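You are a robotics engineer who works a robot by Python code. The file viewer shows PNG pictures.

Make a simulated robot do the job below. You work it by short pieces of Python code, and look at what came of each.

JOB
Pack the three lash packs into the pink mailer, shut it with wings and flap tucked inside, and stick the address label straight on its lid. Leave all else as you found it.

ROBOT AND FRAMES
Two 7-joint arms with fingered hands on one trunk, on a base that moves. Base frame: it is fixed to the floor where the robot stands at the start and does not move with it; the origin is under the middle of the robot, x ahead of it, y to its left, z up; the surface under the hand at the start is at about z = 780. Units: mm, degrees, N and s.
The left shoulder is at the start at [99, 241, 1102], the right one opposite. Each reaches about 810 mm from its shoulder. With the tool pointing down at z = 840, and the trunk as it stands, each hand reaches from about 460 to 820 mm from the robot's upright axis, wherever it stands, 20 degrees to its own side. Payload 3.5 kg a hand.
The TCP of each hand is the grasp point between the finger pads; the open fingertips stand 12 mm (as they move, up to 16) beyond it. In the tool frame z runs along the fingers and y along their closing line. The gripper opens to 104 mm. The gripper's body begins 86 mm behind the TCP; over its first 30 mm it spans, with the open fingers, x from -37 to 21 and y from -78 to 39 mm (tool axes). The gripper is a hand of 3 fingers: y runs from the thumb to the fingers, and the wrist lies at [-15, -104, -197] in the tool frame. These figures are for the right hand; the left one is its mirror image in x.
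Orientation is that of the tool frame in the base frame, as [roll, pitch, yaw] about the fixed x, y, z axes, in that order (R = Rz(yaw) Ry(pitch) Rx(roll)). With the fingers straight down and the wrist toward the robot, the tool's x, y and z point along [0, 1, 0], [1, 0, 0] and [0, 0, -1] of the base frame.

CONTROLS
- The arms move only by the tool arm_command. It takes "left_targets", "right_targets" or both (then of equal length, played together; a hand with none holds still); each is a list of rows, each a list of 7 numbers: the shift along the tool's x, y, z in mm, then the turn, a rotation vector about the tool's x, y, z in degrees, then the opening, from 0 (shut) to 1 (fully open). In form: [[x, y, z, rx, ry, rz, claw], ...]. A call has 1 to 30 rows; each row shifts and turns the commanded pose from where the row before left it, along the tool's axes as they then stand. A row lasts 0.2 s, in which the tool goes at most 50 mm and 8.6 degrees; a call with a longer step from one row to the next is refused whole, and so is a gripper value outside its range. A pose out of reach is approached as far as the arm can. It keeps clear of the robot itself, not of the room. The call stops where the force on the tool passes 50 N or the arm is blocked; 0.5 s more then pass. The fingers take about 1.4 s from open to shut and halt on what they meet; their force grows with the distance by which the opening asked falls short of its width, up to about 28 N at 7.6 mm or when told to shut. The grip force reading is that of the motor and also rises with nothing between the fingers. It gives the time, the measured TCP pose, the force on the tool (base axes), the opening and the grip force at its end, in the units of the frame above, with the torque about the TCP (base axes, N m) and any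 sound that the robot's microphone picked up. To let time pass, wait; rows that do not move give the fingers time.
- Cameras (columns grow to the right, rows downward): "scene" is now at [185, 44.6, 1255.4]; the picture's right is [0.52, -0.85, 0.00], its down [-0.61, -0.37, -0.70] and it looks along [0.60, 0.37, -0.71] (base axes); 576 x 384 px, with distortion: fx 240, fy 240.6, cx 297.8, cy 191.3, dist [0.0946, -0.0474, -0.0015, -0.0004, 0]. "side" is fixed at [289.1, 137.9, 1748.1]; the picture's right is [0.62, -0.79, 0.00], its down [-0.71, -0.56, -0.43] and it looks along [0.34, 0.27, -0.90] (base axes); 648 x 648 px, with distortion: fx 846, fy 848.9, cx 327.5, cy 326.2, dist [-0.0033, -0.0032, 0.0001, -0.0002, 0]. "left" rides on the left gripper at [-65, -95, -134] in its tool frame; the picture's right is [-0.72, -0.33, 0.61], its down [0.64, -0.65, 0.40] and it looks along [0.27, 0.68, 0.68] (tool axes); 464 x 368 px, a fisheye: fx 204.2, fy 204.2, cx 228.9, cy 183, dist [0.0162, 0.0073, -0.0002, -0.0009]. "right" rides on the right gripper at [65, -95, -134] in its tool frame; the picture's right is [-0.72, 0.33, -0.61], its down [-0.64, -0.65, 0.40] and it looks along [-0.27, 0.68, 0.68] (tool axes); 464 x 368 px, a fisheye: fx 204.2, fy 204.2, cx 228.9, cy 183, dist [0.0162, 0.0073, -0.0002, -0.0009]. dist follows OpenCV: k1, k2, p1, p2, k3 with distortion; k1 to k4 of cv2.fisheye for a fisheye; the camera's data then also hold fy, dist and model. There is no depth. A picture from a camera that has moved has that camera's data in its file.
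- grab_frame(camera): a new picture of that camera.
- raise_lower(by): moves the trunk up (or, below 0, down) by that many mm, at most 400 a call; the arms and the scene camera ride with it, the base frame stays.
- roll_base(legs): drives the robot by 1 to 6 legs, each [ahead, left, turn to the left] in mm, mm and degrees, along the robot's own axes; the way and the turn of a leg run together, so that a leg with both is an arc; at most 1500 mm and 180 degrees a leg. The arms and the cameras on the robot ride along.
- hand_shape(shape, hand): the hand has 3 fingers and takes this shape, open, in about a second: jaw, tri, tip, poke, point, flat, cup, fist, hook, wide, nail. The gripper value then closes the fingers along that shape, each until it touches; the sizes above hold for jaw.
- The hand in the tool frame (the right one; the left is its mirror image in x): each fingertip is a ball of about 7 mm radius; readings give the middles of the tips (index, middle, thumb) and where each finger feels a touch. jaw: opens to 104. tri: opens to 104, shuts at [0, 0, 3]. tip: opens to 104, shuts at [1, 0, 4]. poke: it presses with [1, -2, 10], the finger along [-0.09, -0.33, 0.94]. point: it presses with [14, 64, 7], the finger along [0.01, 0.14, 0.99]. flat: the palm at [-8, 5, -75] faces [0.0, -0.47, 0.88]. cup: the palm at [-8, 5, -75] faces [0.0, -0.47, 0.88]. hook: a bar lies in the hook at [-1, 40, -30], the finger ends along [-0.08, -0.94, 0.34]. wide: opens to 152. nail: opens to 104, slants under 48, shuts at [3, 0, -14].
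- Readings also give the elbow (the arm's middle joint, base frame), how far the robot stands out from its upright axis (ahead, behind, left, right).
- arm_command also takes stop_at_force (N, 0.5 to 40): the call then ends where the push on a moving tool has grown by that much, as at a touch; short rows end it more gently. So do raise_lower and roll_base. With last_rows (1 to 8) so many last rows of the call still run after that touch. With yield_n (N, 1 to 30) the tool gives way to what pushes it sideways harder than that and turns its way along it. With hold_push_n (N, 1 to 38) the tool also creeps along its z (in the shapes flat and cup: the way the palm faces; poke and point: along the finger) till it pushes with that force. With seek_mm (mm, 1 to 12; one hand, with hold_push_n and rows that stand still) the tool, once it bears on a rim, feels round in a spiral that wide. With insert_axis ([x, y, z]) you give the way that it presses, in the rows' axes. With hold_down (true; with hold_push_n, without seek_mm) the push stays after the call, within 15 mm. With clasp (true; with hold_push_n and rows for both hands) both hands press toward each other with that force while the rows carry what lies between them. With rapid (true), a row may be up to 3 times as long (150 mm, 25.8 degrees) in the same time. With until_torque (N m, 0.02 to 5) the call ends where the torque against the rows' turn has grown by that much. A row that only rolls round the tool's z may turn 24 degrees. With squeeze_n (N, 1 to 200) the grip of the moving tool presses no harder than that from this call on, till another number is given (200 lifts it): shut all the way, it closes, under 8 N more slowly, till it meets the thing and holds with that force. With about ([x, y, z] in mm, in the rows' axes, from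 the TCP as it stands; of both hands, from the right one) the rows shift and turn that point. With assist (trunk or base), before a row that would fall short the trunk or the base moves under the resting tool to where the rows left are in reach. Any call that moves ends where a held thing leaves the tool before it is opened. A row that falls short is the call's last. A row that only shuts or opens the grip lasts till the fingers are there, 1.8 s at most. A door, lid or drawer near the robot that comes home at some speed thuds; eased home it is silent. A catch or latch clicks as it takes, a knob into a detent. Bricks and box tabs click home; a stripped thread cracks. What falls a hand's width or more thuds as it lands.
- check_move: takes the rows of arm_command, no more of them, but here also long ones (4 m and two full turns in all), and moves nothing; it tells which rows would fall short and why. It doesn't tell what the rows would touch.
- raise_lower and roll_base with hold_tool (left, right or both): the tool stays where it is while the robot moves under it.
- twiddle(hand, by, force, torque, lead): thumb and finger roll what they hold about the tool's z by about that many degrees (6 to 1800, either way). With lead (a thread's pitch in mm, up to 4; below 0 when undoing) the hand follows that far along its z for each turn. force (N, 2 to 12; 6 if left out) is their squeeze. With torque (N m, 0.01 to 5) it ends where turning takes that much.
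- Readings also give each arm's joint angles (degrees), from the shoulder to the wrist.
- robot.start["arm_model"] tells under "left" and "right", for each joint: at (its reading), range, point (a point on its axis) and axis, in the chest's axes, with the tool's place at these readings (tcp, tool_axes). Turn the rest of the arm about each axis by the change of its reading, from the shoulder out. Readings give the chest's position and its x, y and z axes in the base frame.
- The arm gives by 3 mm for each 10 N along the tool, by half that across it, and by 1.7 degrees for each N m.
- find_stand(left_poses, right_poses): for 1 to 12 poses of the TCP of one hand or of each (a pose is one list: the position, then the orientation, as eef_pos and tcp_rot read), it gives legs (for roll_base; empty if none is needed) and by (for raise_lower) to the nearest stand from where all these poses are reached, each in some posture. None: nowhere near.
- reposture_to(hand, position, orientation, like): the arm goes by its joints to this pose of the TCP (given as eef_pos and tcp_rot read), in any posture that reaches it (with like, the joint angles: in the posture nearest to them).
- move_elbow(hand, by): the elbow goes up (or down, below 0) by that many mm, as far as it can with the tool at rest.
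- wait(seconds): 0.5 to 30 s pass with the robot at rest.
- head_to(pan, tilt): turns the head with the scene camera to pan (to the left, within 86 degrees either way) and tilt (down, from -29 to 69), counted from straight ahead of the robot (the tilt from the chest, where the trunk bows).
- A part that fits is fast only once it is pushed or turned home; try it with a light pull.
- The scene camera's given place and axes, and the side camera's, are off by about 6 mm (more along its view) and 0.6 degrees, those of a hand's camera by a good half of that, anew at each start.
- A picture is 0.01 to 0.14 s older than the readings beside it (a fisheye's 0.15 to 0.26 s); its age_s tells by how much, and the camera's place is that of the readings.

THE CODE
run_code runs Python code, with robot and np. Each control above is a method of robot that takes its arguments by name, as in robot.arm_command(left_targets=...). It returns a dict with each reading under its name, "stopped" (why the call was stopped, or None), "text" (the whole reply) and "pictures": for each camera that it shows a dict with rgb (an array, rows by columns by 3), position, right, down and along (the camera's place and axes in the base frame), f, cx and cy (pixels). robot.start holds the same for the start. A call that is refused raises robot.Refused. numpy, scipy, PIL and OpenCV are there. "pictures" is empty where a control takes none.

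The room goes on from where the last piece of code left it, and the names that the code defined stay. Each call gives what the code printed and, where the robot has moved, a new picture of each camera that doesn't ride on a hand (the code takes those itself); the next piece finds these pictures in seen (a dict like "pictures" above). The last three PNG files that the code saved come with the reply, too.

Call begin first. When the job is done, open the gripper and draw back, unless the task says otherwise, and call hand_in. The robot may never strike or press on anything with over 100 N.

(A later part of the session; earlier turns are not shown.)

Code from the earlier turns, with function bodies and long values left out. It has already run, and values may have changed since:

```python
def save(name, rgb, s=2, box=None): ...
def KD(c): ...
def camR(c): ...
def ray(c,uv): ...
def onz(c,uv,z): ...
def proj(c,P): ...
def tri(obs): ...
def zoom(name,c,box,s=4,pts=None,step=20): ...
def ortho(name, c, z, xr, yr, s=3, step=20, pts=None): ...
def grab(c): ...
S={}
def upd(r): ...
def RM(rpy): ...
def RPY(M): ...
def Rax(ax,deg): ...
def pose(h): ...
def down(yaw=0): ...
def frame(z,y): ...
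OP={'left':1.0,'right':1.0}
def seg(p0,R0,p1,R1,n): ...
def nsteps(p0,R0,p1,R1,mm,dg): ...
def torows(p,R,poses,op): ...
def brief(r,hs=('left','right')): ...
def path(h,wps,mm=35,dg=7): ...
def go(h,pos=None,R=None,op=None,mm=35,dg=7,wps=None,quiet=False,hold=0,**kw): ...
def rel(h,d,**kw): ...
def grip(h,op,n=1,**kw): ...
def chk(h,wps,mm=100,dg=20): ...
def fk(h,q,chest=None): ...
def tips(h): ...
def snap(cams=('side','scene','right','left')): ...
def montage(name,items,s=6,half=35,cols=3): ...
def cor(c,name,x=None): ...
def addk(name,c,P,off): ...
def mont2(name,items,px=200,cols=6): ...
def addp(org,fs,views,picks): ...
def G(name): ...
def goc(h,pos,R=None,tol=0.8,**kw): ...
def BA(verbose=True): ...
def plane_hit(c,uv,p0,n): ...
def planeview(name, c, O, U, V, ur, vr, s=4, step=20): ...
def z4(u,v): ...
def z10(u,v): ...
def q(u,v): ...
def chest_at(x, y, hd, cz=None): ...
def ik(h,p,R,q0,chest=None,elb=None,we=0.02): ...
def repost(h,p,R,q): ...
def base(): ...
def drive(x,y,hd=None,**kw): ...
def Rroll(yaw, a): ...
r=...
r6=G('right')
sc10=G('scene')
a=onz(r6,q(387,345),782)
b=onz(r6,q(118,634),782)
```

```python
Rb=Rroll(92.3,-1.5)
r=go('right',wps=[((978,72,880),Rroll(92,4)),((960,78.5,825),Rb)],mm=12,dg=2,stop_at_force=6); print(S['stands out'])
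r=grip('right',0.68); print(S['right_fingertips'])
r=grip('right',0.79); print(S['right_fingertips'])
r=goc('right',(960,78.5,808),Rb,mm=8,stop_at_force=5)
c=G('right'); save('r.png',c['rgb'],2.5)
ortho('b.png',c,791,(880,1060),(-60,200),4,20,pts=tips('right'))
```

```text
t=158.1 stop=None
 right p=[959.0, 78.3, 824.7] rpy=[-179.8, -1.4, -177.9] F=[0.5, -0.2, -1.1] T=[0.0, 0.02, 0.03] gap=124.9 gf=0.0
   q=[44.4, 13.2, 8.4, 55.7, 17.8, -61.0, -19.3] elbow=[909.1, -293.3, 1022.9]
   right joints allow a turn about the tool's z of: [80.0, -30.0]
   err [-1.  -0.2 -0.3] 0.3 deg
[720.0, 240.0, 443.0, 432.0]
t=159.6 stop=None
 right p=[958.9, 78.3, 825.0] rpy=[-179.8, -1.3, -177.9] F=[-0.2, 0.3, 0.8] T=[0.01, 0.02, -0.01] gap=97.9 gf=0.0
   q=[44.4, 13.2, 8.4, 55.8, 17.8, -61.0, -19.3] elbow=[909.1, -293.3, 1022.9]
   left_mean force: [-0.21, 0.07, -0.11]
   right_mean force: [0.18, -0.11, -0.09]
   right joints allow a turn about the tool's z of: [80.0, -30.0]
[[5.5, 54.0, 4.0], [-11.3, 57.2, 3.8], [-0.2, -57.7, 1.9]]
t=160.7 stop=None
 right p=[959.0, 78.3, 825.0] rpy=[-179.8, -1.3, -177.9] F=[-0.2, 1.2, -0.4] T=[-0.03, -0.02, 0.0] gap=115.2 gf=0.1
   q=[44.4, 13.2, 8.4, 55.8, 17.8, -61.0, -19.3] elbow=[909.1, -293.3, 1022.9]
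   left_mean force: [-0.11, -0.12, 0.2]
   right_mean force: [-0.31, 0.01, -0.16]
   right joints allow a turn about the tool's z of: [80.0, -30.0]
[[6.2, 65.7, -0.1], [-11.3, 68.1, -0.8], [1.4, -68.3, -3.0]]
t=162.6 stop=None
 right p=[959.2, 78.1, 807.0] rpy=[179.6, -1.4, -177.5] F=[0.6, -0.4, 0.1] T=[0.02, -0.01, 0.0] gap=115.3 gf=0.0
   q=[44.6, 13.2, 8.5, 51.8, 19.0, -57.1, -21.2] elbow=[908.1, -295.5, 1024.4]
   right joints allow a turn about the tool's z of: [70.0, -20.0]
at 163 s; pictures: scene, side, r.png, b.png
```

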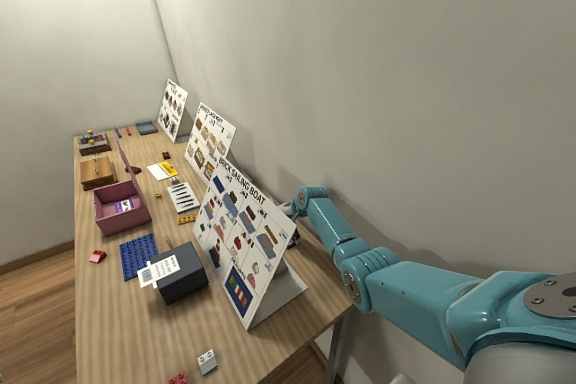

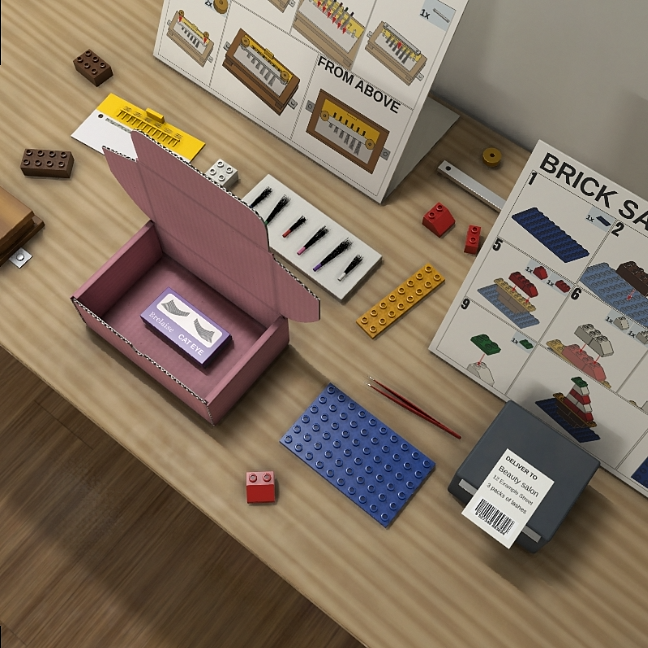

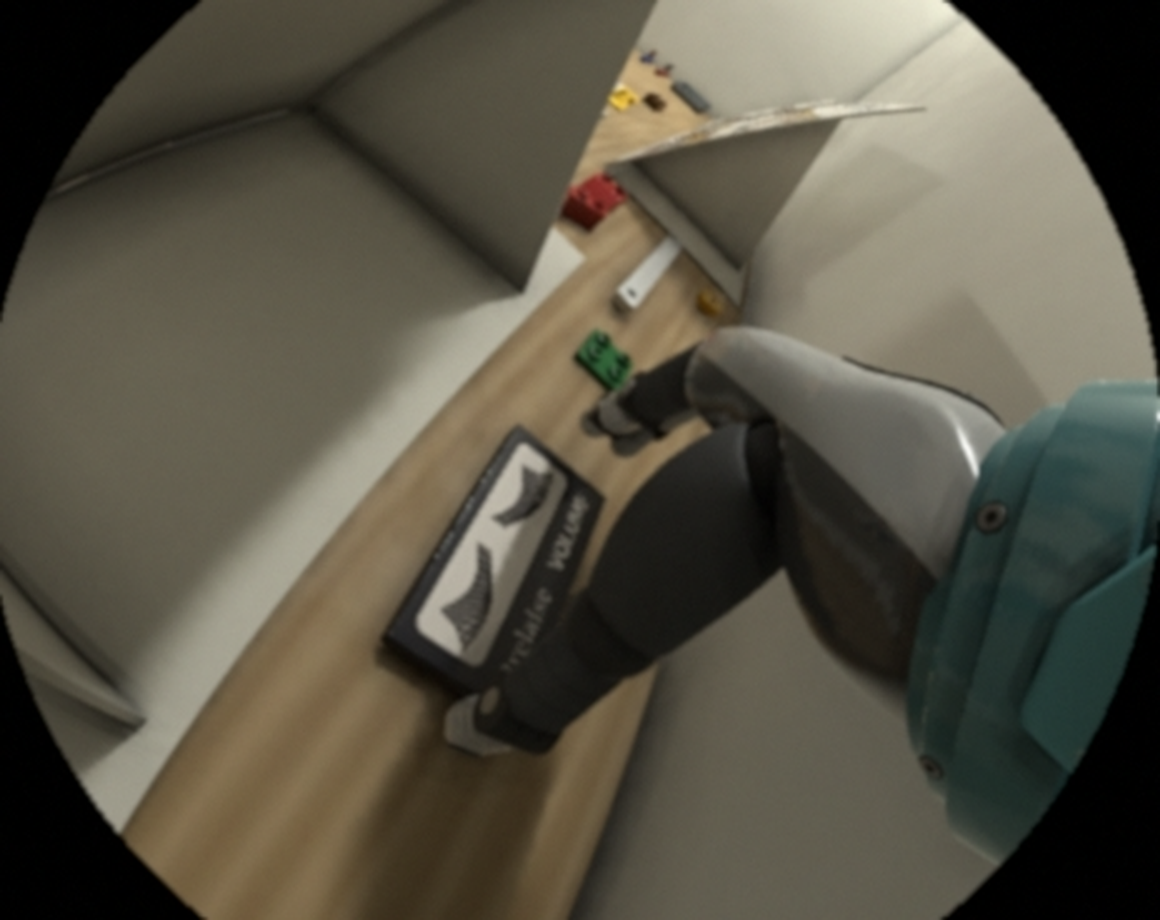

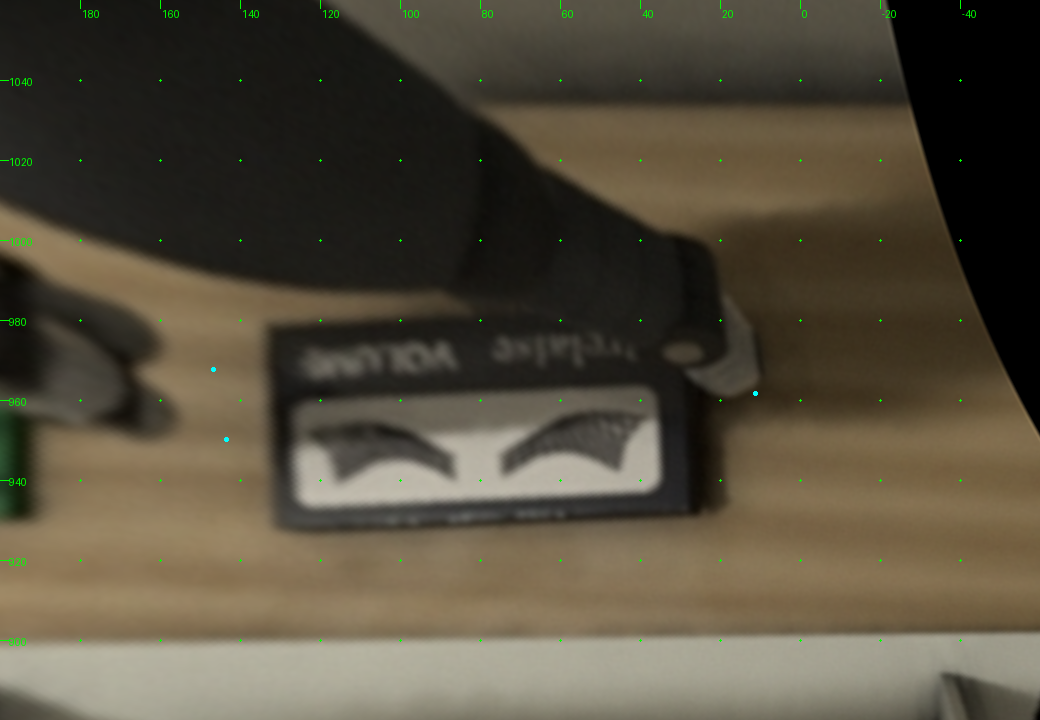

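```python
Rb2=Rax([1,0,0],1.5)@Rb
print((Rb2@np.array([0,-57,1]))[2],(Rb2@np.array([0,57,3]))[2])
r=go('right',(959,80,796),Rb2,mm=4,stop_at_force=3)
r=goc('right',(959,80,789.7),Rb2,mm=2,stop_at_force=3,tol=0.7)
r=grip('right',0,squeeze_n=10); print(S['right_fingertips'])
```

```text
-2.4902262887251085 -1.507142779237844
t=163.7 stop=None
 right p=[959.7, 82.2, 795.6] rpy=[178.6, -1.3, -177.6] F=[0.0, 0.0, 0.3] T=[0.05, -0.03, 0.01] gap=115.3 gf=0.0
   q=[44.4, 13.0, 8.6, 49.4, 19.7, -53.6, -22.6] elbow=[907.8, -294.9, 1021.7]
   right joints allow a turn about the tool's z of: [70.0, -20.0]
   err [ 0.7  2.2 -0.4] 0.2 deg
t=165.6 stop=None
 right p=[959.5, 79.8, 790.0] rpy=[178.4, -1.7, -177.6] F=[0.3, 0.3, 0.3] T=[0.02, 0.02, 0.02] gap=115.3 gf=0.0
   q=[44.0, 12.9, 8.9, 48.5, 20.5, -52.3, -23.3] elbow=[906.7, -297.5, 1020.2]
   right joints allow a turn about the tool's z of: [70.0, -20.0]
t=166.5 stop=None
 right p=[961.0, 79.4, 790.0] rpy=[178.4, -1.3, -177.9] F=[0.9, 0.5, 0.1] T=[0.05, 0.0, -0.02] gap=108.3 gf=0.0
   q=[43.9, 12.9, 8.8, 49.1, 19.9, -52.5, -22.6] elbow=[903.4, -297.3, 1017.9]
   left_mean force: [0.26, 0.17, 0.04]
   right_mean force: [0.04, 0.32, 0.75]
   right_touch: [[6.1, 46.8, -0.5], [-14.6, 57.9, 10.7], [0.7, -57.6, -2.8]]
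   right joints allow a turn about the tool's z of: [70.0, -20.0]
[[5.1, 53.9, 4.0], [-11.6, 56.2, 3.0], [0.2, -65.3, -2.1]]
at 166 s; pictures: scene, side
```

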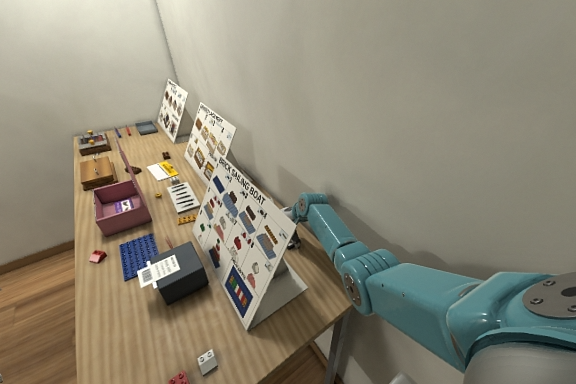

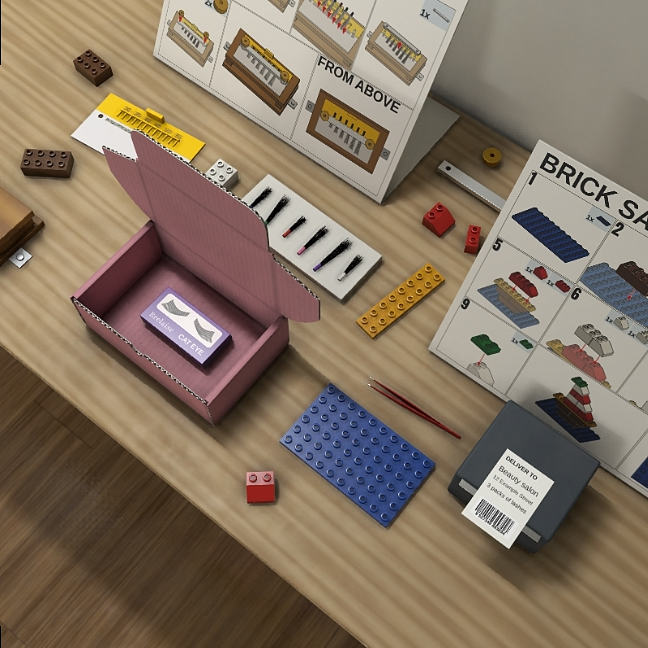

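```python
r=grip('right',0,n=4); print(S['right_fingertips'])
c=G('right'); zoom('a.png',c,(120,130,320,330),5,tips('right'))
```

```text
t=167.7 stop=None
 right p=[960.7, 79.6, 790.0] rpy=[178.6, -1.4, -177.9] F=[0.1, -0.6, 3.6] T=[-0.09, -0.03, 0.04] gap=103.8 gf=9.4
   q=[43.9, 12.9, 8.8, 49.2, 19.8, -52.8, -22.6] elbow=[907.0, -298.1, 1019.4]
   left_mean force: [0.03, -0.22, -0.01]
   right_mean force: [0.05, -0.38, 2.35]
   right_touch: [[6.3, 47.5, 1.0], [-12.3, 48.5, 4.9], [0.1, -57.1, -0.4]]
   right joints allow a turn about the tool's z of: [70.0, -20.0]
[[5.1, 53.9, 4.0], [-10.9, 53.2, 3.4], [-0.4, -62.0, 0.1]]
at 168 s; pictures: scene, side, a.png
```

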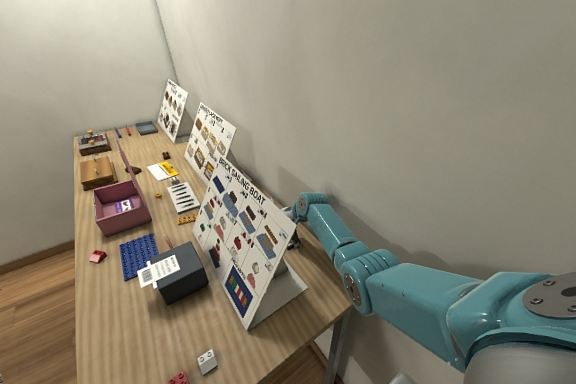

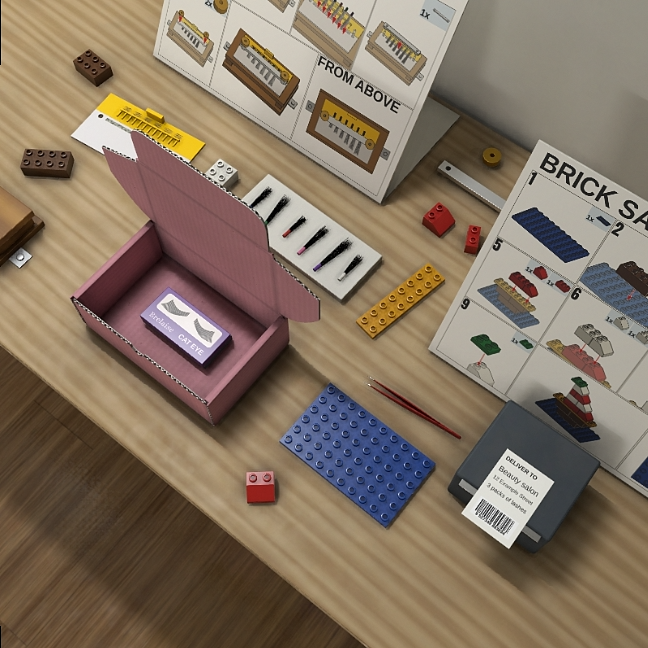

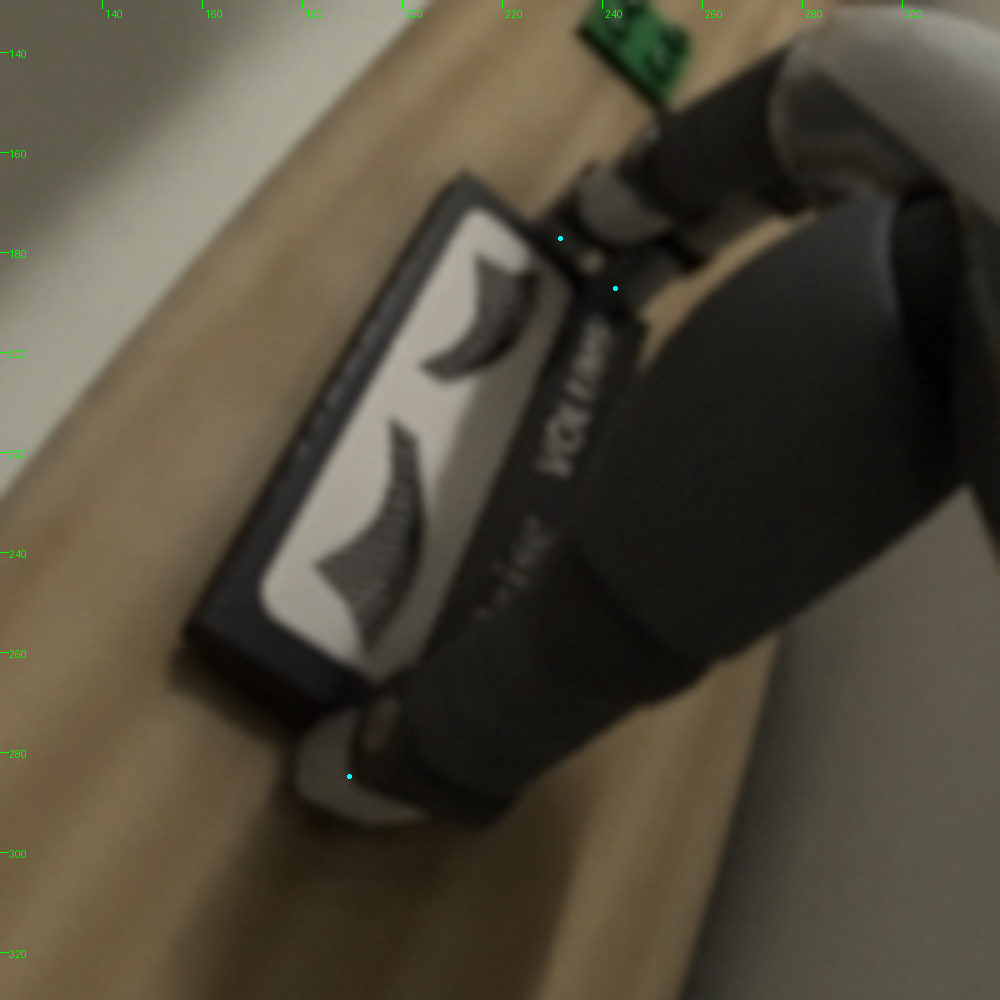

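```python
r=go('right',(961,79,815),Rb2,mm=4); print(S['right_fingertips'])
r=grip('right',0,n=3); print(S['right_fingertips'])
c=G('right'); zoom('a.png',c,(120,130,320,330),5,tips('right'))
```

```text
t=169.4 stop=None
 right p=[960.5, 77.9, 813.4] rpy=[178.6, -1.4, -177.9] F=[0.0, -0.7, -0.5] T=[0.01, -0.03, -0.01] gap=103.7 gf=10.2
   q=[42.9, 13.2, 8.7, 55.5, 19.1, -57.9, -20.4] elbow=[910.2, -299.3, 1018.4]
   right_touch: [[5.5, 47.6, 1.3], [-11.4, 48.2, 3.9], [0.2, -57.4, -0.6]]
   right joints allow a turn about the tool's z of: [80.0, -30.0]
   err [-0.5 -1.1 -1.6] 0.3 deg
[[6.1, 52.8, 4.8], [-10.6, 52.2, 4.4], [-1.5, -62.6, -0.3]]
t=170.1 stop=None
 right p=[960.5, 78.1, 813.3] rpy=[178.4, -1.5, -178.0] F=[-0.3, -0.1, 0.2] T=[0.0, -0.01, -0.03] gap=103.9 gf=9.2
   q=[43.0, 13.2, 8.7, 55.5, 19.1, -57.9, -20.4] elbow=[910.2, -299.3, 1018.4]
   left_mean force: [-0.32, -0.03, -0.11]
   right_mean force: [-0.3, -0.19, -0.18]
   right_touch: [[5.4, 46.9, 0.7], [-10.7, 47.4, 3.5], [-0.9, -56.9, -0.7]]
   right joints allow a turn about the tool's z of: [80.0, -30.0]
[[6.1, 52.8, 4.8], [-10.6, 52.2, 4.4], [-1.4, -63.1, -0.2]]
at 170 s; pictures: scene, side, a.png
```

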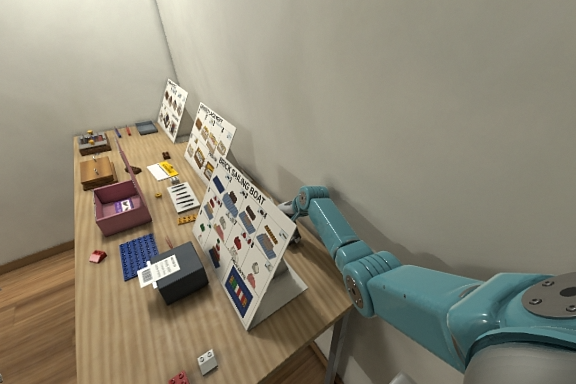

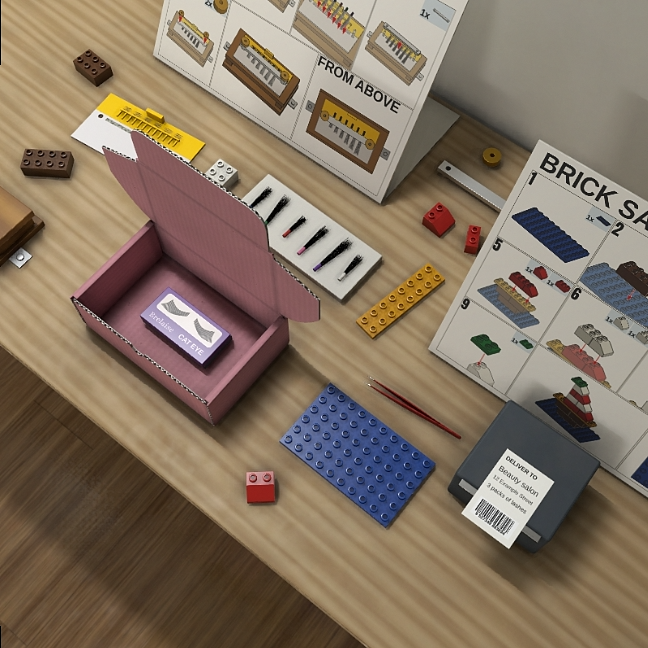

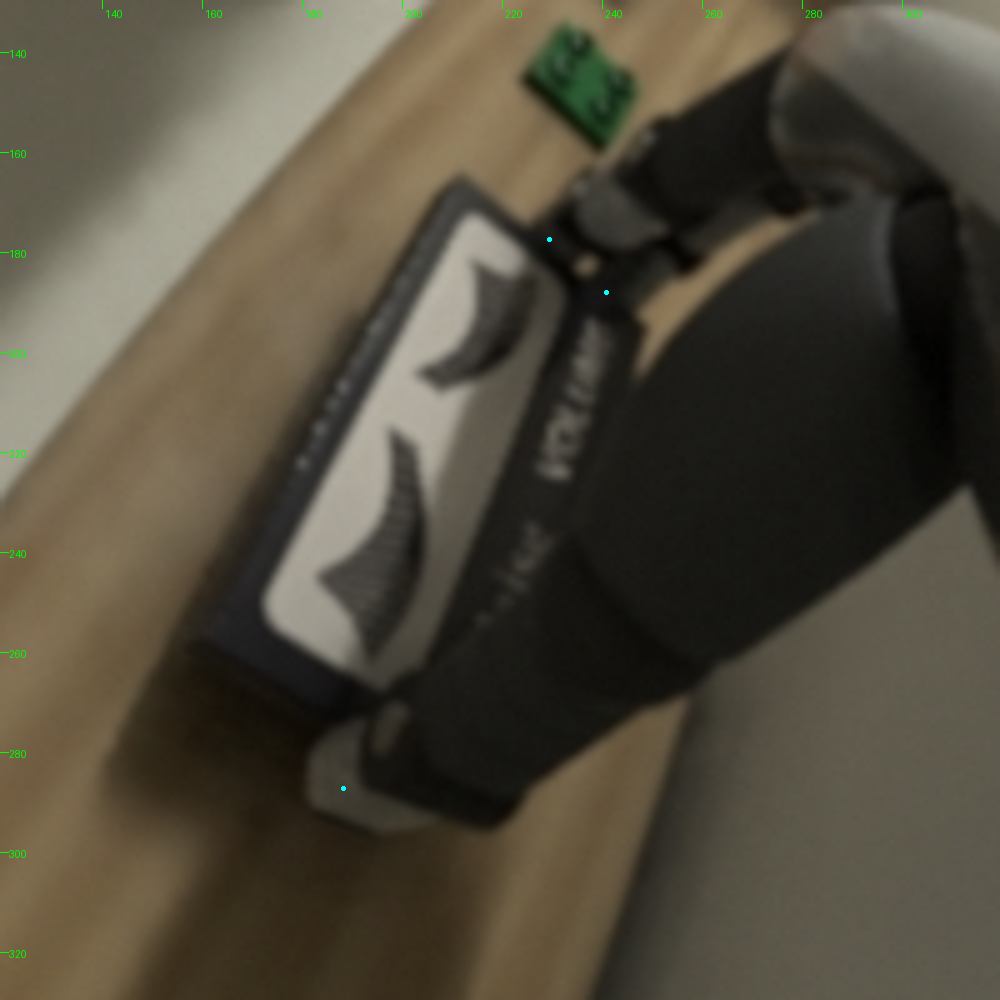

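```python
r=go('right',wps=[((961,78.5,825),Rb2),((978,72,880),Rroll(92,4)),((986,65,945),Rroll(91,7))],mm=12,dg=2,stop_at_force=6); print(S['stands out'])
if not r['stopped'] and S['right_elbow'][0]<960:
    r=go('right',wps=[((982,60,1000),Rroll(91,7)),((955,45,1060),Rroll(91,3))],mm=12,dg=2,stop_at_force=6); print(S['stands out'])
if not r['stopped'] and S['right_elbow'][0]<960:
    r=upd(robot.raise_lower(by=80)); brief(r); print(S['stands out'])
```

```text
t=175.9 stop=None
 right p=[986.5, 64.2, 944.3] rpy=[179.7, 7.1, -178.7] F=[0.6, 0.7, -0.1] T=[-0.04, -0.01, 0.03] gap=102.9 gf=9.7
   q=[46.3, 16.2, 6.7, 77.1, 11.5, -81.4, -15.1] elbow=[923.8, -289.1, 1031.9]
   right_touch: [[6.9, 45.8, 2.7], [-11.0, 46.1, 3.7], [-0.5, -58.0, -0.6]]
   right joints allow a turn about the tool's z of: [100.0, -60.0]
   err [ 0.5 -0.8 -0.7] 0.5 deg
[697.0, 240.0, 443.0, 428.0]
t=181.3 stop=None
 right p=[953.5, 47.9, 1060.4] rpy=[-179.6, 2.7, -179.0] F=[-1.1, 0.0, 0.8] T=[-0.03, -0.02, -0.01] gap=102.9 gf=10.3
   q=[56.4, 15.5, 5.9, 86.7, 12.5, -101.9, -10.0] elbow=[918.8, -257.0, 1072.5]
   right_touch: [[7.1, 45.9, 1.7], [-10.8, 46.1, 5.7], [0.5, -57.8, -0.6]]
   right joints allow a turn about the tool's z of: [110.0, -70.0]
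   err [-1.5  2.9  0.4] 0.5 deg
[679.0, 240.0, 443.0, 404.0]
t=182.9 stop=None
 left p=[378.6, -77.1, 1118.5] rpy=[155.1, -0.1, 178.8] F=[-0.2, -0.5, 0.4] T=[-0.01, 0.03, -0.02] gap=57.4 gf=0.0
   q=[18.2, 21.0, -11.8, 138.1, 5.6, -87.6, 22.8] elbow=[252.0, -410.5, 1050.0]
 right p=[955.1, 47.1, 1140.6] rpy=[-179.9, 3.1, -178.9] F=[-0.1, -0.4, 0.2] T=[-0.01, -0.03, -0.02] gap=104.9 gf=9.9
   q=[55.6, 19.5, -0.1, 81.8, 17.5, -97.6, -6.1] elbow=[937.6, -273.1, 1163.4]
   right_touch: [[7.8, 46.4, 2.2], [-10.6, 46.2, 3.8], [1.3, -58.5, -1.1]]
[678.0, 240.0, 407.0, 408.0]
at 183 s; pictures: scene, side
```

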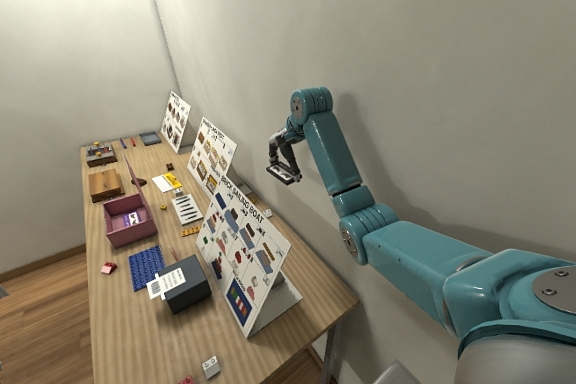

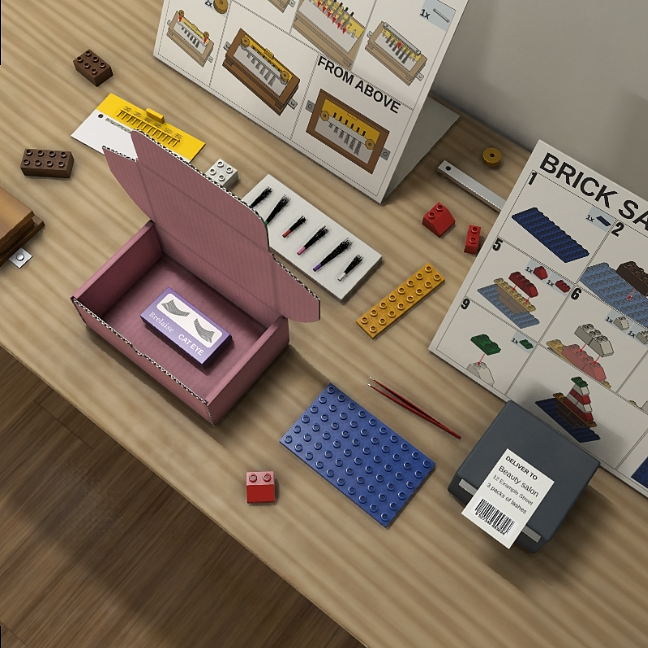

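```python
r=go('right',(900,20,1140),Rax([1,0,0],1.5)@Rroll(91,0),mm=12,dg=2); 
r=drive(250,-550,89.3); brief(r,('right',))
Rs=Rax([1,0,0],1.5)@Rroll(91,-1.5)
r=go('right',(480,-20,1020),Rs,mm=15)
r=upd(robot.raise_lower(by=-120)); brief(r)
r=upd(robot.head_to(pan=-25,tilt=50))
```

```text
t=184.6 stop=None
 right p=[897.1, 20.5, 1141.7] rpy=[178.8, -0.2, -179.0] F=[0.0, -0.2, -1.2] T=[-0.01, 0.02, -0.02] gap=102.6 gf=9.7
   q=[50.2, 15.1, -0.4, 94.8, 16.6, -103.3, 0.9] elbow=[915.1, -279.9, 1138.1]
   right_touch: [[6.8, 46.4, 2.9], [-11.6, 46.1, 5.2], [1.1, -58.5, 0.0]]
   right joints allow a turn about the tool's z of: [120.0, -90.0]
   err [-2.9  0.5  1.7] 0.4 deg
base [ 247.8 -557.7   89.3] None [649.0, 240.0, 407.0, 374.0]
t=187.3 stop=None
 right p=[555.8, 17.7, 1141.8] rpy=[178.9, -0.3, -179.4] F=[-0.1, 0.2, 0.5] T=[0.02, 0.01, 0.0] gap=104.0 gf=9.8
   q=[50.3, 15.2, -0.4, 94.7, 16.6, -103.3, 0.9] elbow=[570.4, -283.9, 1136.4]
   right_touch: [[7.1, 46.1, 3.4], [-10.6, 45.8, 4.3], [0.9, -58.3, -1.2]]
t=189.7 stop=None
 right p=[480.6, -19.2, 1021.5] rpy=[178.7, -1.2, -178.7] F=[0.3, 0.2, 0.1] T=[0.01, 0.0, -0.01] gap=104.1 gf=10.0
   q=[29.9, 11.4, -8.2, 104.5, 11.6, -90.8, 9.8] elbow=[544.7, -356.1, 1061.2]
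   right_touch: [[6.6, 45.7, 2.9], [-10.8, 46.1, 5.5], [0.7, -58.2, -1.0]]
   right joints allow a turn about the tool's z of: [140.0, -130.0]
   err [0.6 0.8 1.5] 0.4 deg
t=191.8 stop=None
 left p=[33.8, -75.4, 1000.2] rpy=[155.0, -0.1, 178.6] F=[-1.0, 0.0, 0.3] T=[-0.02, -0.01, 0.0] gap=57.4 gf=0.0
   q=[18.4, 16.3, -8.5, 143.9, 3.8, -90.6, 17.7] elbow=[-69.6, -397.8, 914.9]
 right p=[478.7, -19.3, 901.0] rpy=[178.5, -1.4, -178.7] F=[-0.8, 0.2, 0.4] T=[0.01, 0.0, -0.01] gap=102.8 gf=10.5
   q=[30.7, 14.1, -9.2, 111.8, 13.1, -93.4, 13.0] elbow=[557.7, -346.5, 934.0]
   right_touch: [[7.4, 45.6, 3.3], [-11.1, 46.0, 5.0], [-0.3, -58.4, 0.2]]
at 193 s; pictures: scene, side
```

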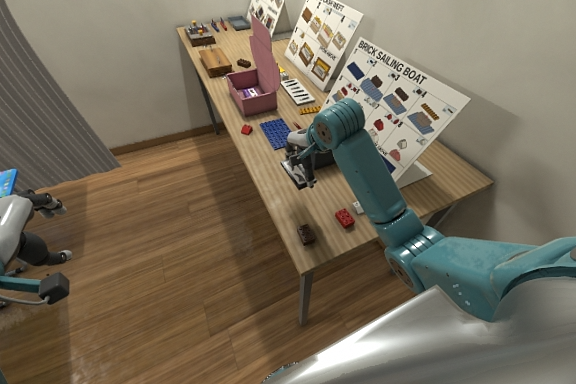

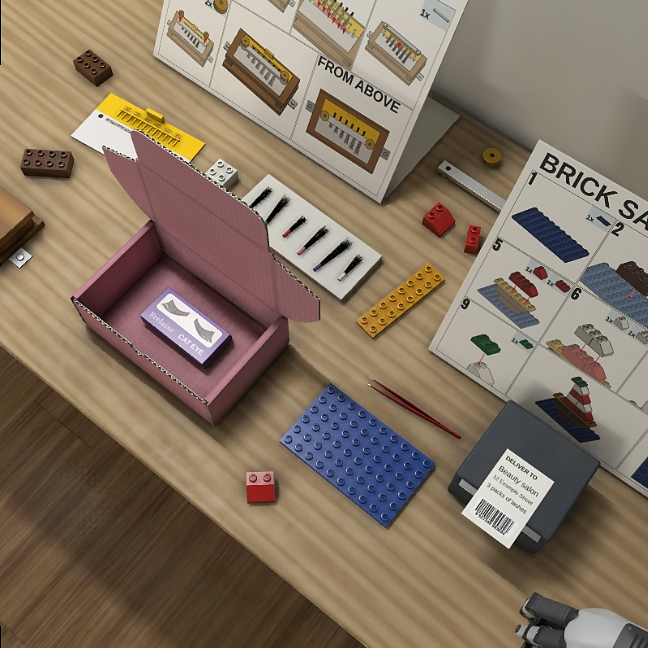

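```python
r=go('right',(480,-15,805),Rs,mm=12,stop_at_force=5)
r=go('right',(480,-15,784),Rs,mm=2,stop_at_force=2.5)
r=grip('right',0.85,n=1)
r=grip('right',0.85,n=2)
r=go('right',(480,-15,900),Rs,mm=15)
c=G('right'); ortho('b.png',c,791,(380,600),(-150,150),4,20)
```

```text
t=197.2 stop=None
 right p=[479.6, -15.3, 803.8] rpy=[178.5, -1.8, -179.3] F=[0.2, -0.5, 0.2] T=[0.0, 0.02, -0.03] gap=102.7 gf=10.2
   q=[22.5, 13.2, -10.4, 101.3, 10.2, -74.9, 12.2] elbow=[554.5, -388.6, 913.5]
   right_touch: [[7.5, 45.6, 3.5], [-10.6, 45.8, 5.1], [0.0, -57.9, 0.7]]
   right joints allow a turn about the tool's z of: [150.0, -130.0]
   err [-0.4 -0.3 -1.2] 0.5 deg
t=199.4 stop=stopped in row 8 (right hand): the force on the tool changed by as much as was asked; the commanded pose now lies on the row's line, as far along as the tool got
 right p=[482.1, -13.3, 792.7] rpy=[178.6, -1.4, -178.9] F=[0.1, 0.9, 0.8] T=[0.0, 0.02, -0.01] gap=104.1 gf=10.4
   q=[22.1, 13.3, -10.5, 99.4, 10.3, -72.8, 11.7] elbow=[553.6, -389.7, 914.6]
   right_touch: [[6.4, 45.2, 3.4], [-11.0, 47.0, 5.3], [0.5, -58.0, -0.2]]
   right joints allow a turn about the tool's z of: [140.0, -120.0]
   stopped in row 8 (right hand): the force on the tool changed by as much as was asked; the commanded pose now lies on the row's line, as far along as the tool got
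   err [2.1 1.7 8.7] 0.1 deg
t=200.7 stop=None
 right p=[482.2, -13.3, 792.5] rpy=[178.7, -1.4, -178.9] F=[0.3, -0.6, -0.4] T=[0.01, 0.01, -0.02] gap=129.1 gf=0.1
   q=[22.1, 13.3, -10.6, 99.4, 10.2, -72.8, 11.7] elbow=[553.6, -389.7, 914.6]
   left_mean force: [0.14, 0.0, 0.02]
   right_mean force: [0.09, 0.06, 0.02]
   right joints allow a turn about the tool's z of: [140.0, -120.0]
t=201.2 stop=None
 right p=[482.2, -13.3, 792.6] rpy=[178.7, -1.4, -178.9] F=[-0.1, 0.5, 0.2] T=[0.01, -0.01, -0.01] gap=129.3 gf=0.0
   q=[22.1, 13.3, -10.6, 99.4, 10.2, -72.8, 11.7] elbow=[553.6, -389.7, 914.6]
   left_mean force: [0.0, 0.26, 0.27]
   right_mean force: [-0.08, 0.1, -0.13]
   right joints allow a turn about the tool's z of: [140.0, -120.0]
t=203.2 stop=None
 right p=[478.4, -13.7, 901.5] rpy=[178.1, -1.4, -179.0] F=[0.2, -0.2, -0.6] T=[0.02, 0.01, 0.02] gap=129.3 gf=0.1
   q=[31.0, 13.9, -9.5, 111.2, 12.6, -92.6, 13.1] elbow=[558.0, -345.2, 933.8]
   right joints allow a turn about the tool's z of: [100.0, -190.0]
   err [-1.6  1.3  1.5] 0.4 deg
at 203 s; pictures: scene, side, b.png
```

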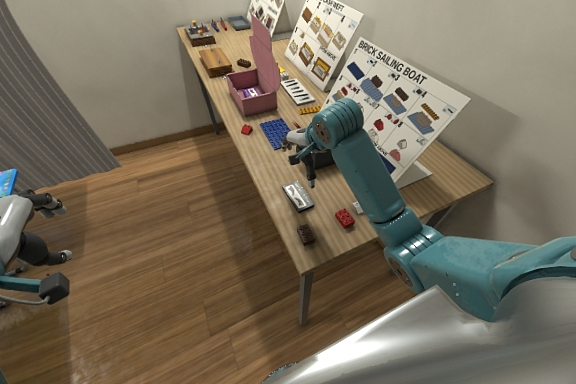

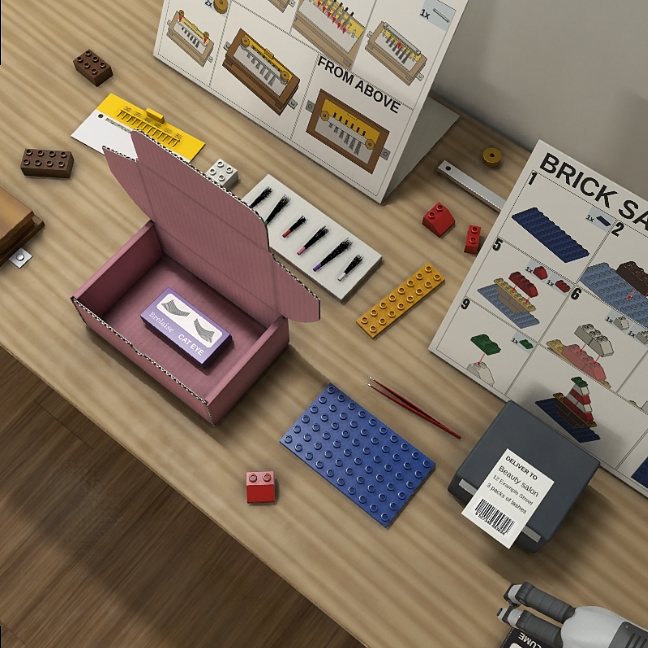

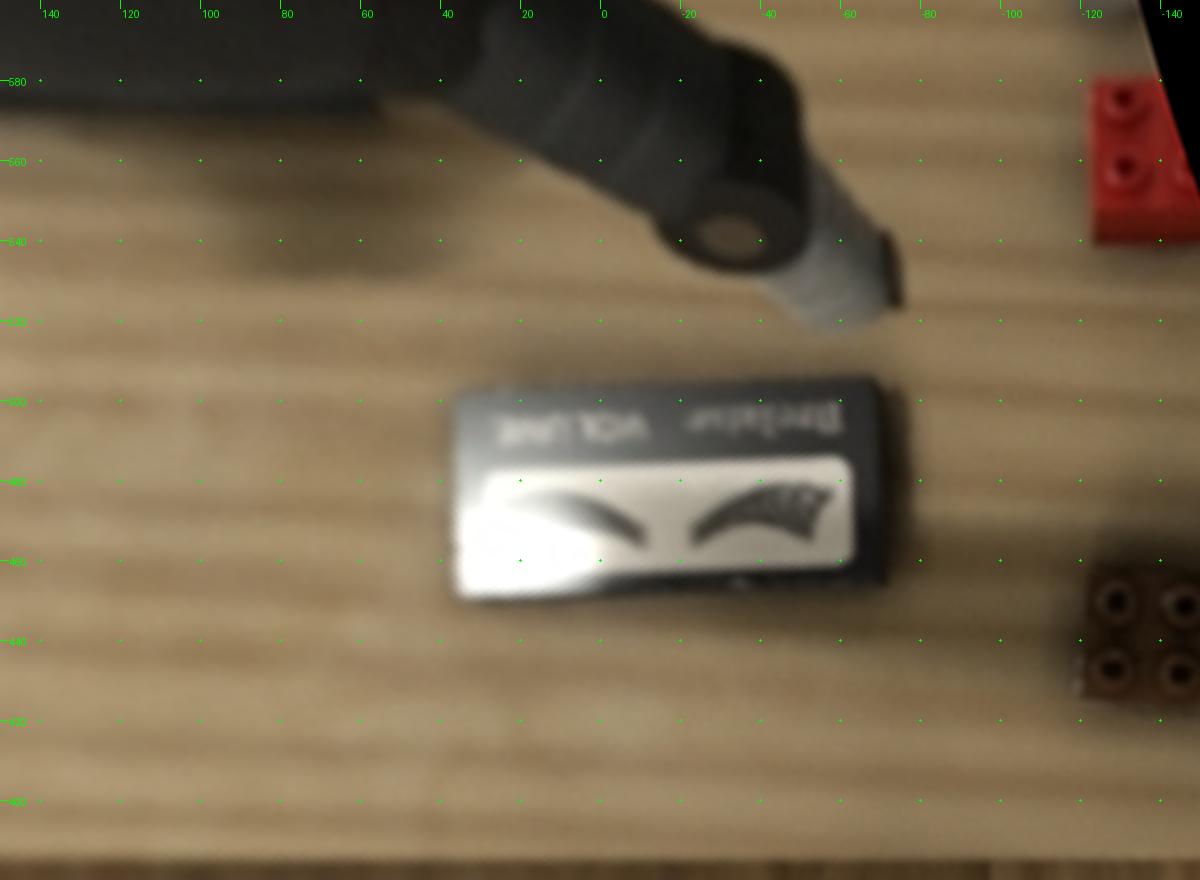

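```python
r=upd(robot.raise_lower(by=220))
r=upd(robot.hand_shape(shape='jaw',hand='right')); OP['right']=1.0
r=drive(-40,-550)
r=drive(-40,200,0)
r=upd(robot.head_to(pan=0,tilt=50))
r=go('right',(478,-16,1060),down(2),op=0.66,mm=25)
r=upd(robot.raise_lower(by=-200)); brief(r); print(S['chest position'])
r=goc('right',(478,-14.5,820),down(2),mm=15)
c=G('right'); ortho('b.png',c,791,(380,600),(-150,150),4,20,pts=tips('right'))
```

```text
base [ -40.8 -545.3   89.2] None [615.0, 240.0, 370.0, 369.0]
base [-42.6 187.7  -1.6] None [615.0, 240.0, 369.0, 369.0]
t=220.1 stop=None
 right p=[476.2, -12.8, 1059.4] rpy=[-180.0, -0.1, 91.8] F=[-1.1, -0.8, -0.2] T=[-0.02, 0.0, 0.01] gap=67.5 gf=0.1
   q=[25.6, 13.1, -20.0, 98.6, 9.8, -81.5, 18.5] elbow=[128.3, -119.3, 1158.0]
   right joints allow a turn about the tool's z of: [120.0, -110.0]
   err [-1.8  3.2 -0.6] 0.2 deg
t=223.1 stop=None
 left p=[442.1, 390.9, 1020.1] rpy=[155.1, -0.1, 87.7] F=[0.6, -0.2, 0.5] T=[-0.03, -0.01, 0.0] gap=57.4 gf=0.2
   q=[17.7, 13.4, -7.3, 142.7, 3.1, -90.2, 14.7] elbow=[118.1, 487.6, 928.5]
 right p=[479.6, -15.0, 859.7] rpy=[-180.0, -0.1, 91.8] F=[0.1, 0.7, 0.2] T=[0.0, -0.02, -0.04] gap=68.1 gf=0.0
   q=[25.1, 12.3, -17.1, 107.1, 7.7, -84.8, 16.9] elbow=[134.9, -119.0, 940.5]
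[3.5, 184.0, 1215.8]
t=224.5 stop=None
 right p=[478.0, -14.6, 818.6] rpy=[-180.0, -0.1, 92.2] F=[-0.4, 0.2, 0.0] T=[0.01, -0.03, -0.01] gap=68.1 gf=0.1
   q=[22.2, 12.4, -17.8, 102.4, 6.9, -77.3, 16.5] elbow=[117.6, -117.6, 935.3]
   right joints allow a turn about the tool's z of: [70.0, -130.0]
at 225 s; pictures: scene, side, b.png
```

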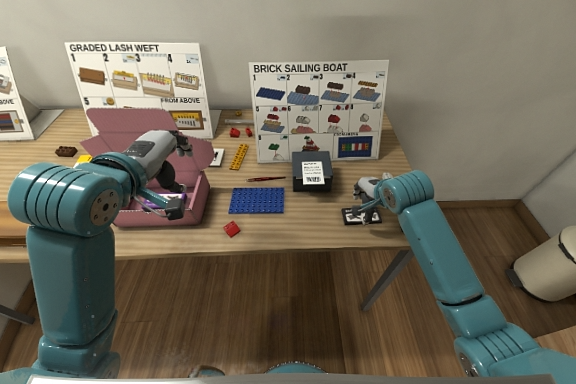

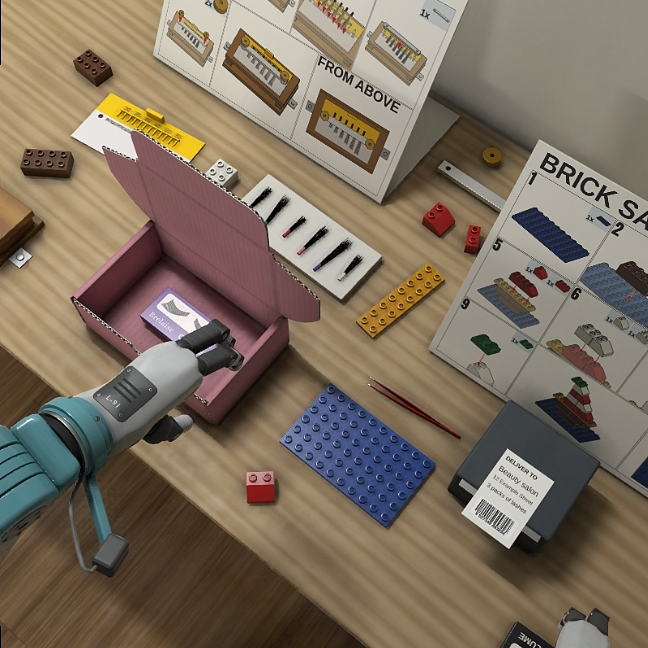

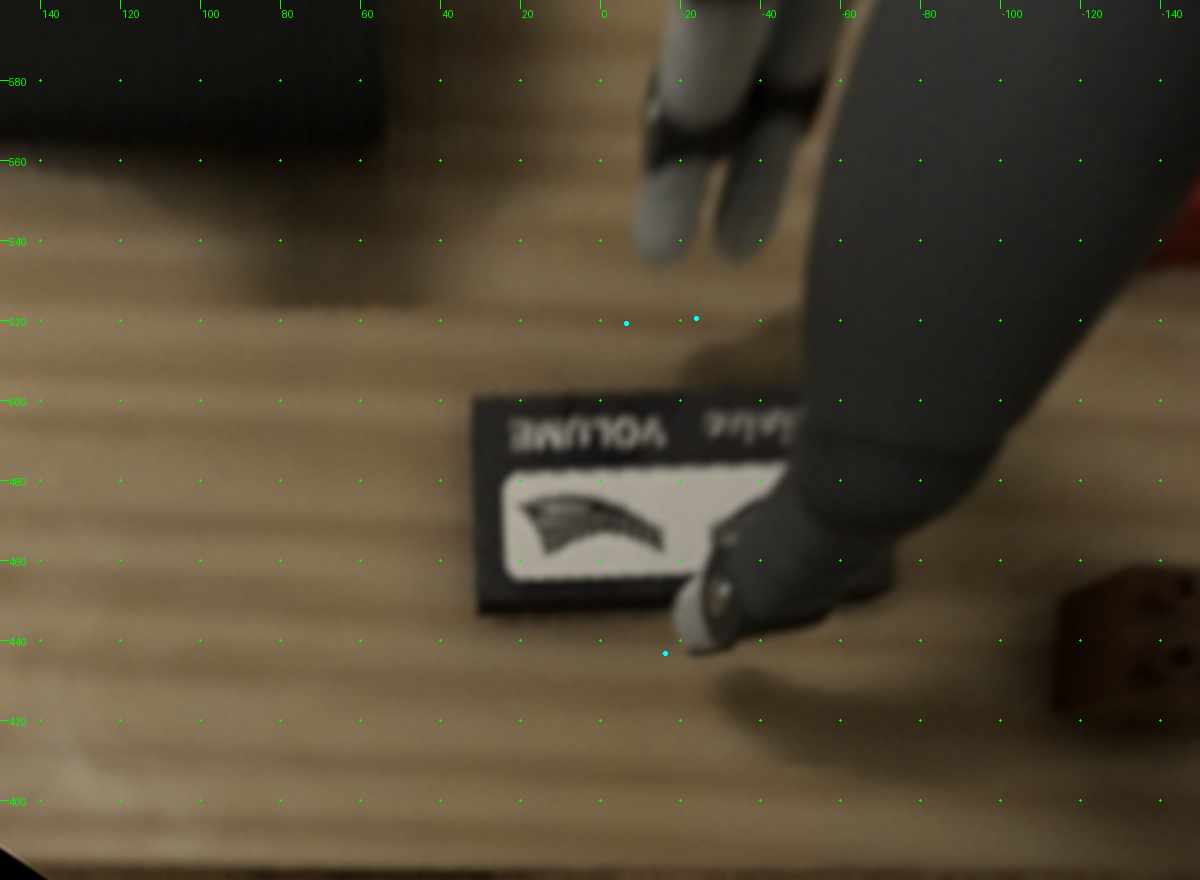

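```python
r=go('right',(477,-18,799),down(2),mm=10,quiet=True)
r=go('right',(477,-18,786),down(2),mm=2,stop_at_force=2.5)
r=rel('right',(0,0,0.7),quiet=True)
r=grip('right',0,squeeze_n=10); r=grip('right',0,n=3)
r=go('right',wps=[((477,-18,830),None),((470,-18,940),None)],mm=12)
r=drive(-20,560,0); brief(r)
sd=G('side'); ortho('b.png',sd,805,(440,640),(400,700),4,20)
```

```text
t=227.3 stop=stopped in row 7 (right hand): the force on the tool changed by as much as was asked; the commanded pose now lies on the row's line, as far along as the tool got
 right p=[477.8, -17.9, 791.6] rpy=[180.0, -0.1, 91.6] F=[0.8, -0.8, 1.3] T=[-0.01, -0.05, -0.02] gap=68.1 gf=0.0
   q=[20.5, 12.3, -17.9, 98.5, 5.9, -71.9, 16.8] elbow=[113.3, -115.5, 932.7]
   right_touch: [None, [-8.9, 41.3, 12.5], None]
   right joints allow a turn about the tool's z of: [60.0, -120.0]
   stopped in row 7 (right hand): the force on the tool changed by as much as was asked; the commanded pose now lies on the row's line, as far along as the tool got
   err [0.8 0.1 5.6] 0.4 deg
t=229.4 stop=None
 right p=[477.3, -18.6, 791.9] rpy=[-179.9, -0.1, 91.6] F=[0.8, -0.2, 1.2] T=[0.02, -0.03, 0.0] gap=47.9 gf=9.9
   q=[20.4, 12.3, -17.9, 98.8, 6.0, -72.1, 16.8] elbow=[114.6, -118.1, 929.2]
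   left_mean force: [-0.05, 0.02, 0.09]
   right_mean force: [0.41, 0.0, 1.02]
   right_touch: [[5.6, 24.3, 4.3], [-9.3, 25.6, 5.9], [0.5, -26.8, 3.1]]
   right joints allow a turn about the tool's z of: [60.0, -120.0]
t=230.1 stop=None
 right p=[477.3, -18.3, 792.1] rpy=[-179.9, -0.1, 91.6] F=[0.2, 1.1, -0.1] T=[0.0, 0.03, 0.04] gap=45.5 gf=9.8
   q=[20.5, 12.3, -17.9, 98.8, 6.0, -72.2, 16.8] elbow=[110.9, -115.8, 930.5]
   left_mean force: [0.02, 0.0, -0.11]
   right_mean force: [-0.15, 0.14, 0.44]
   right_touch: [[5.9, 25.1, 4.1], [-11.1, 25.3, 4.4], [-0.7, -26.8, 3.3]]
   right joints allow a turn about the tool's z of: [60.0, -120.0]
t=233.4 stop=None
 right p=[470.0, -20.1, 940.3] rpy=[180.0, -0.1, 91.6] F=[-0.2, -1.5, -0.4] T=[0.0, -0.02, 0.02] gap=45.5 gf=9.7
   q=[32.3, 12.4, -14.9, 115.7, 11.0, -100.5, 16.7] elbow=[166.6, -118.6, 957.8]
   right_touch: [[5.8, 25.2, 3.7], [-11.2, 25.3, 4.3], [1.0, -26.1, 2.7]]
   right joints allow a turn about the tool's z of: [70.0, -200.0]
   err [ 0.  -2.1  0.3] 0.1 deg
base [-11.3 562.7  -0.5] None [580.0, 240.0, 365.0, 358.0]
t=236.4 stop=None
 left p=[463.9, 772.6, 1019.1] rpy=[155.1, -0.2, 88.7] F=[-0.7, 1.6, 0.2] T=[0.01, 0.05, 0.0] gap=57.4 gf=0.0
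   q=[17.6, 13.5, -7.2, 142.7, 3.1, -90.1, 14.7] elbow=[135.6, 863.4, 930.9]
 right p=[498.1, 363.5, 939.9] rpy=[-179.9, -0.2, 92.8] F=[0.0, -0.2, -0.1] T=[-0.01, 0.04, -0.01] gap=45.2 gf=9.8
   q=[32.3, 12.4, -15.0, 115.7, 11.0, -100.4, 16.7] elbow=[198.8, 259.3, 960.0]
   right_touch: [[6.3, 25.3, 3.9], [-11.4, 24.7, 4.0], [-0.2, -27.1, 4.1]]
at 236 s; pictures: scene, side, b.png
```

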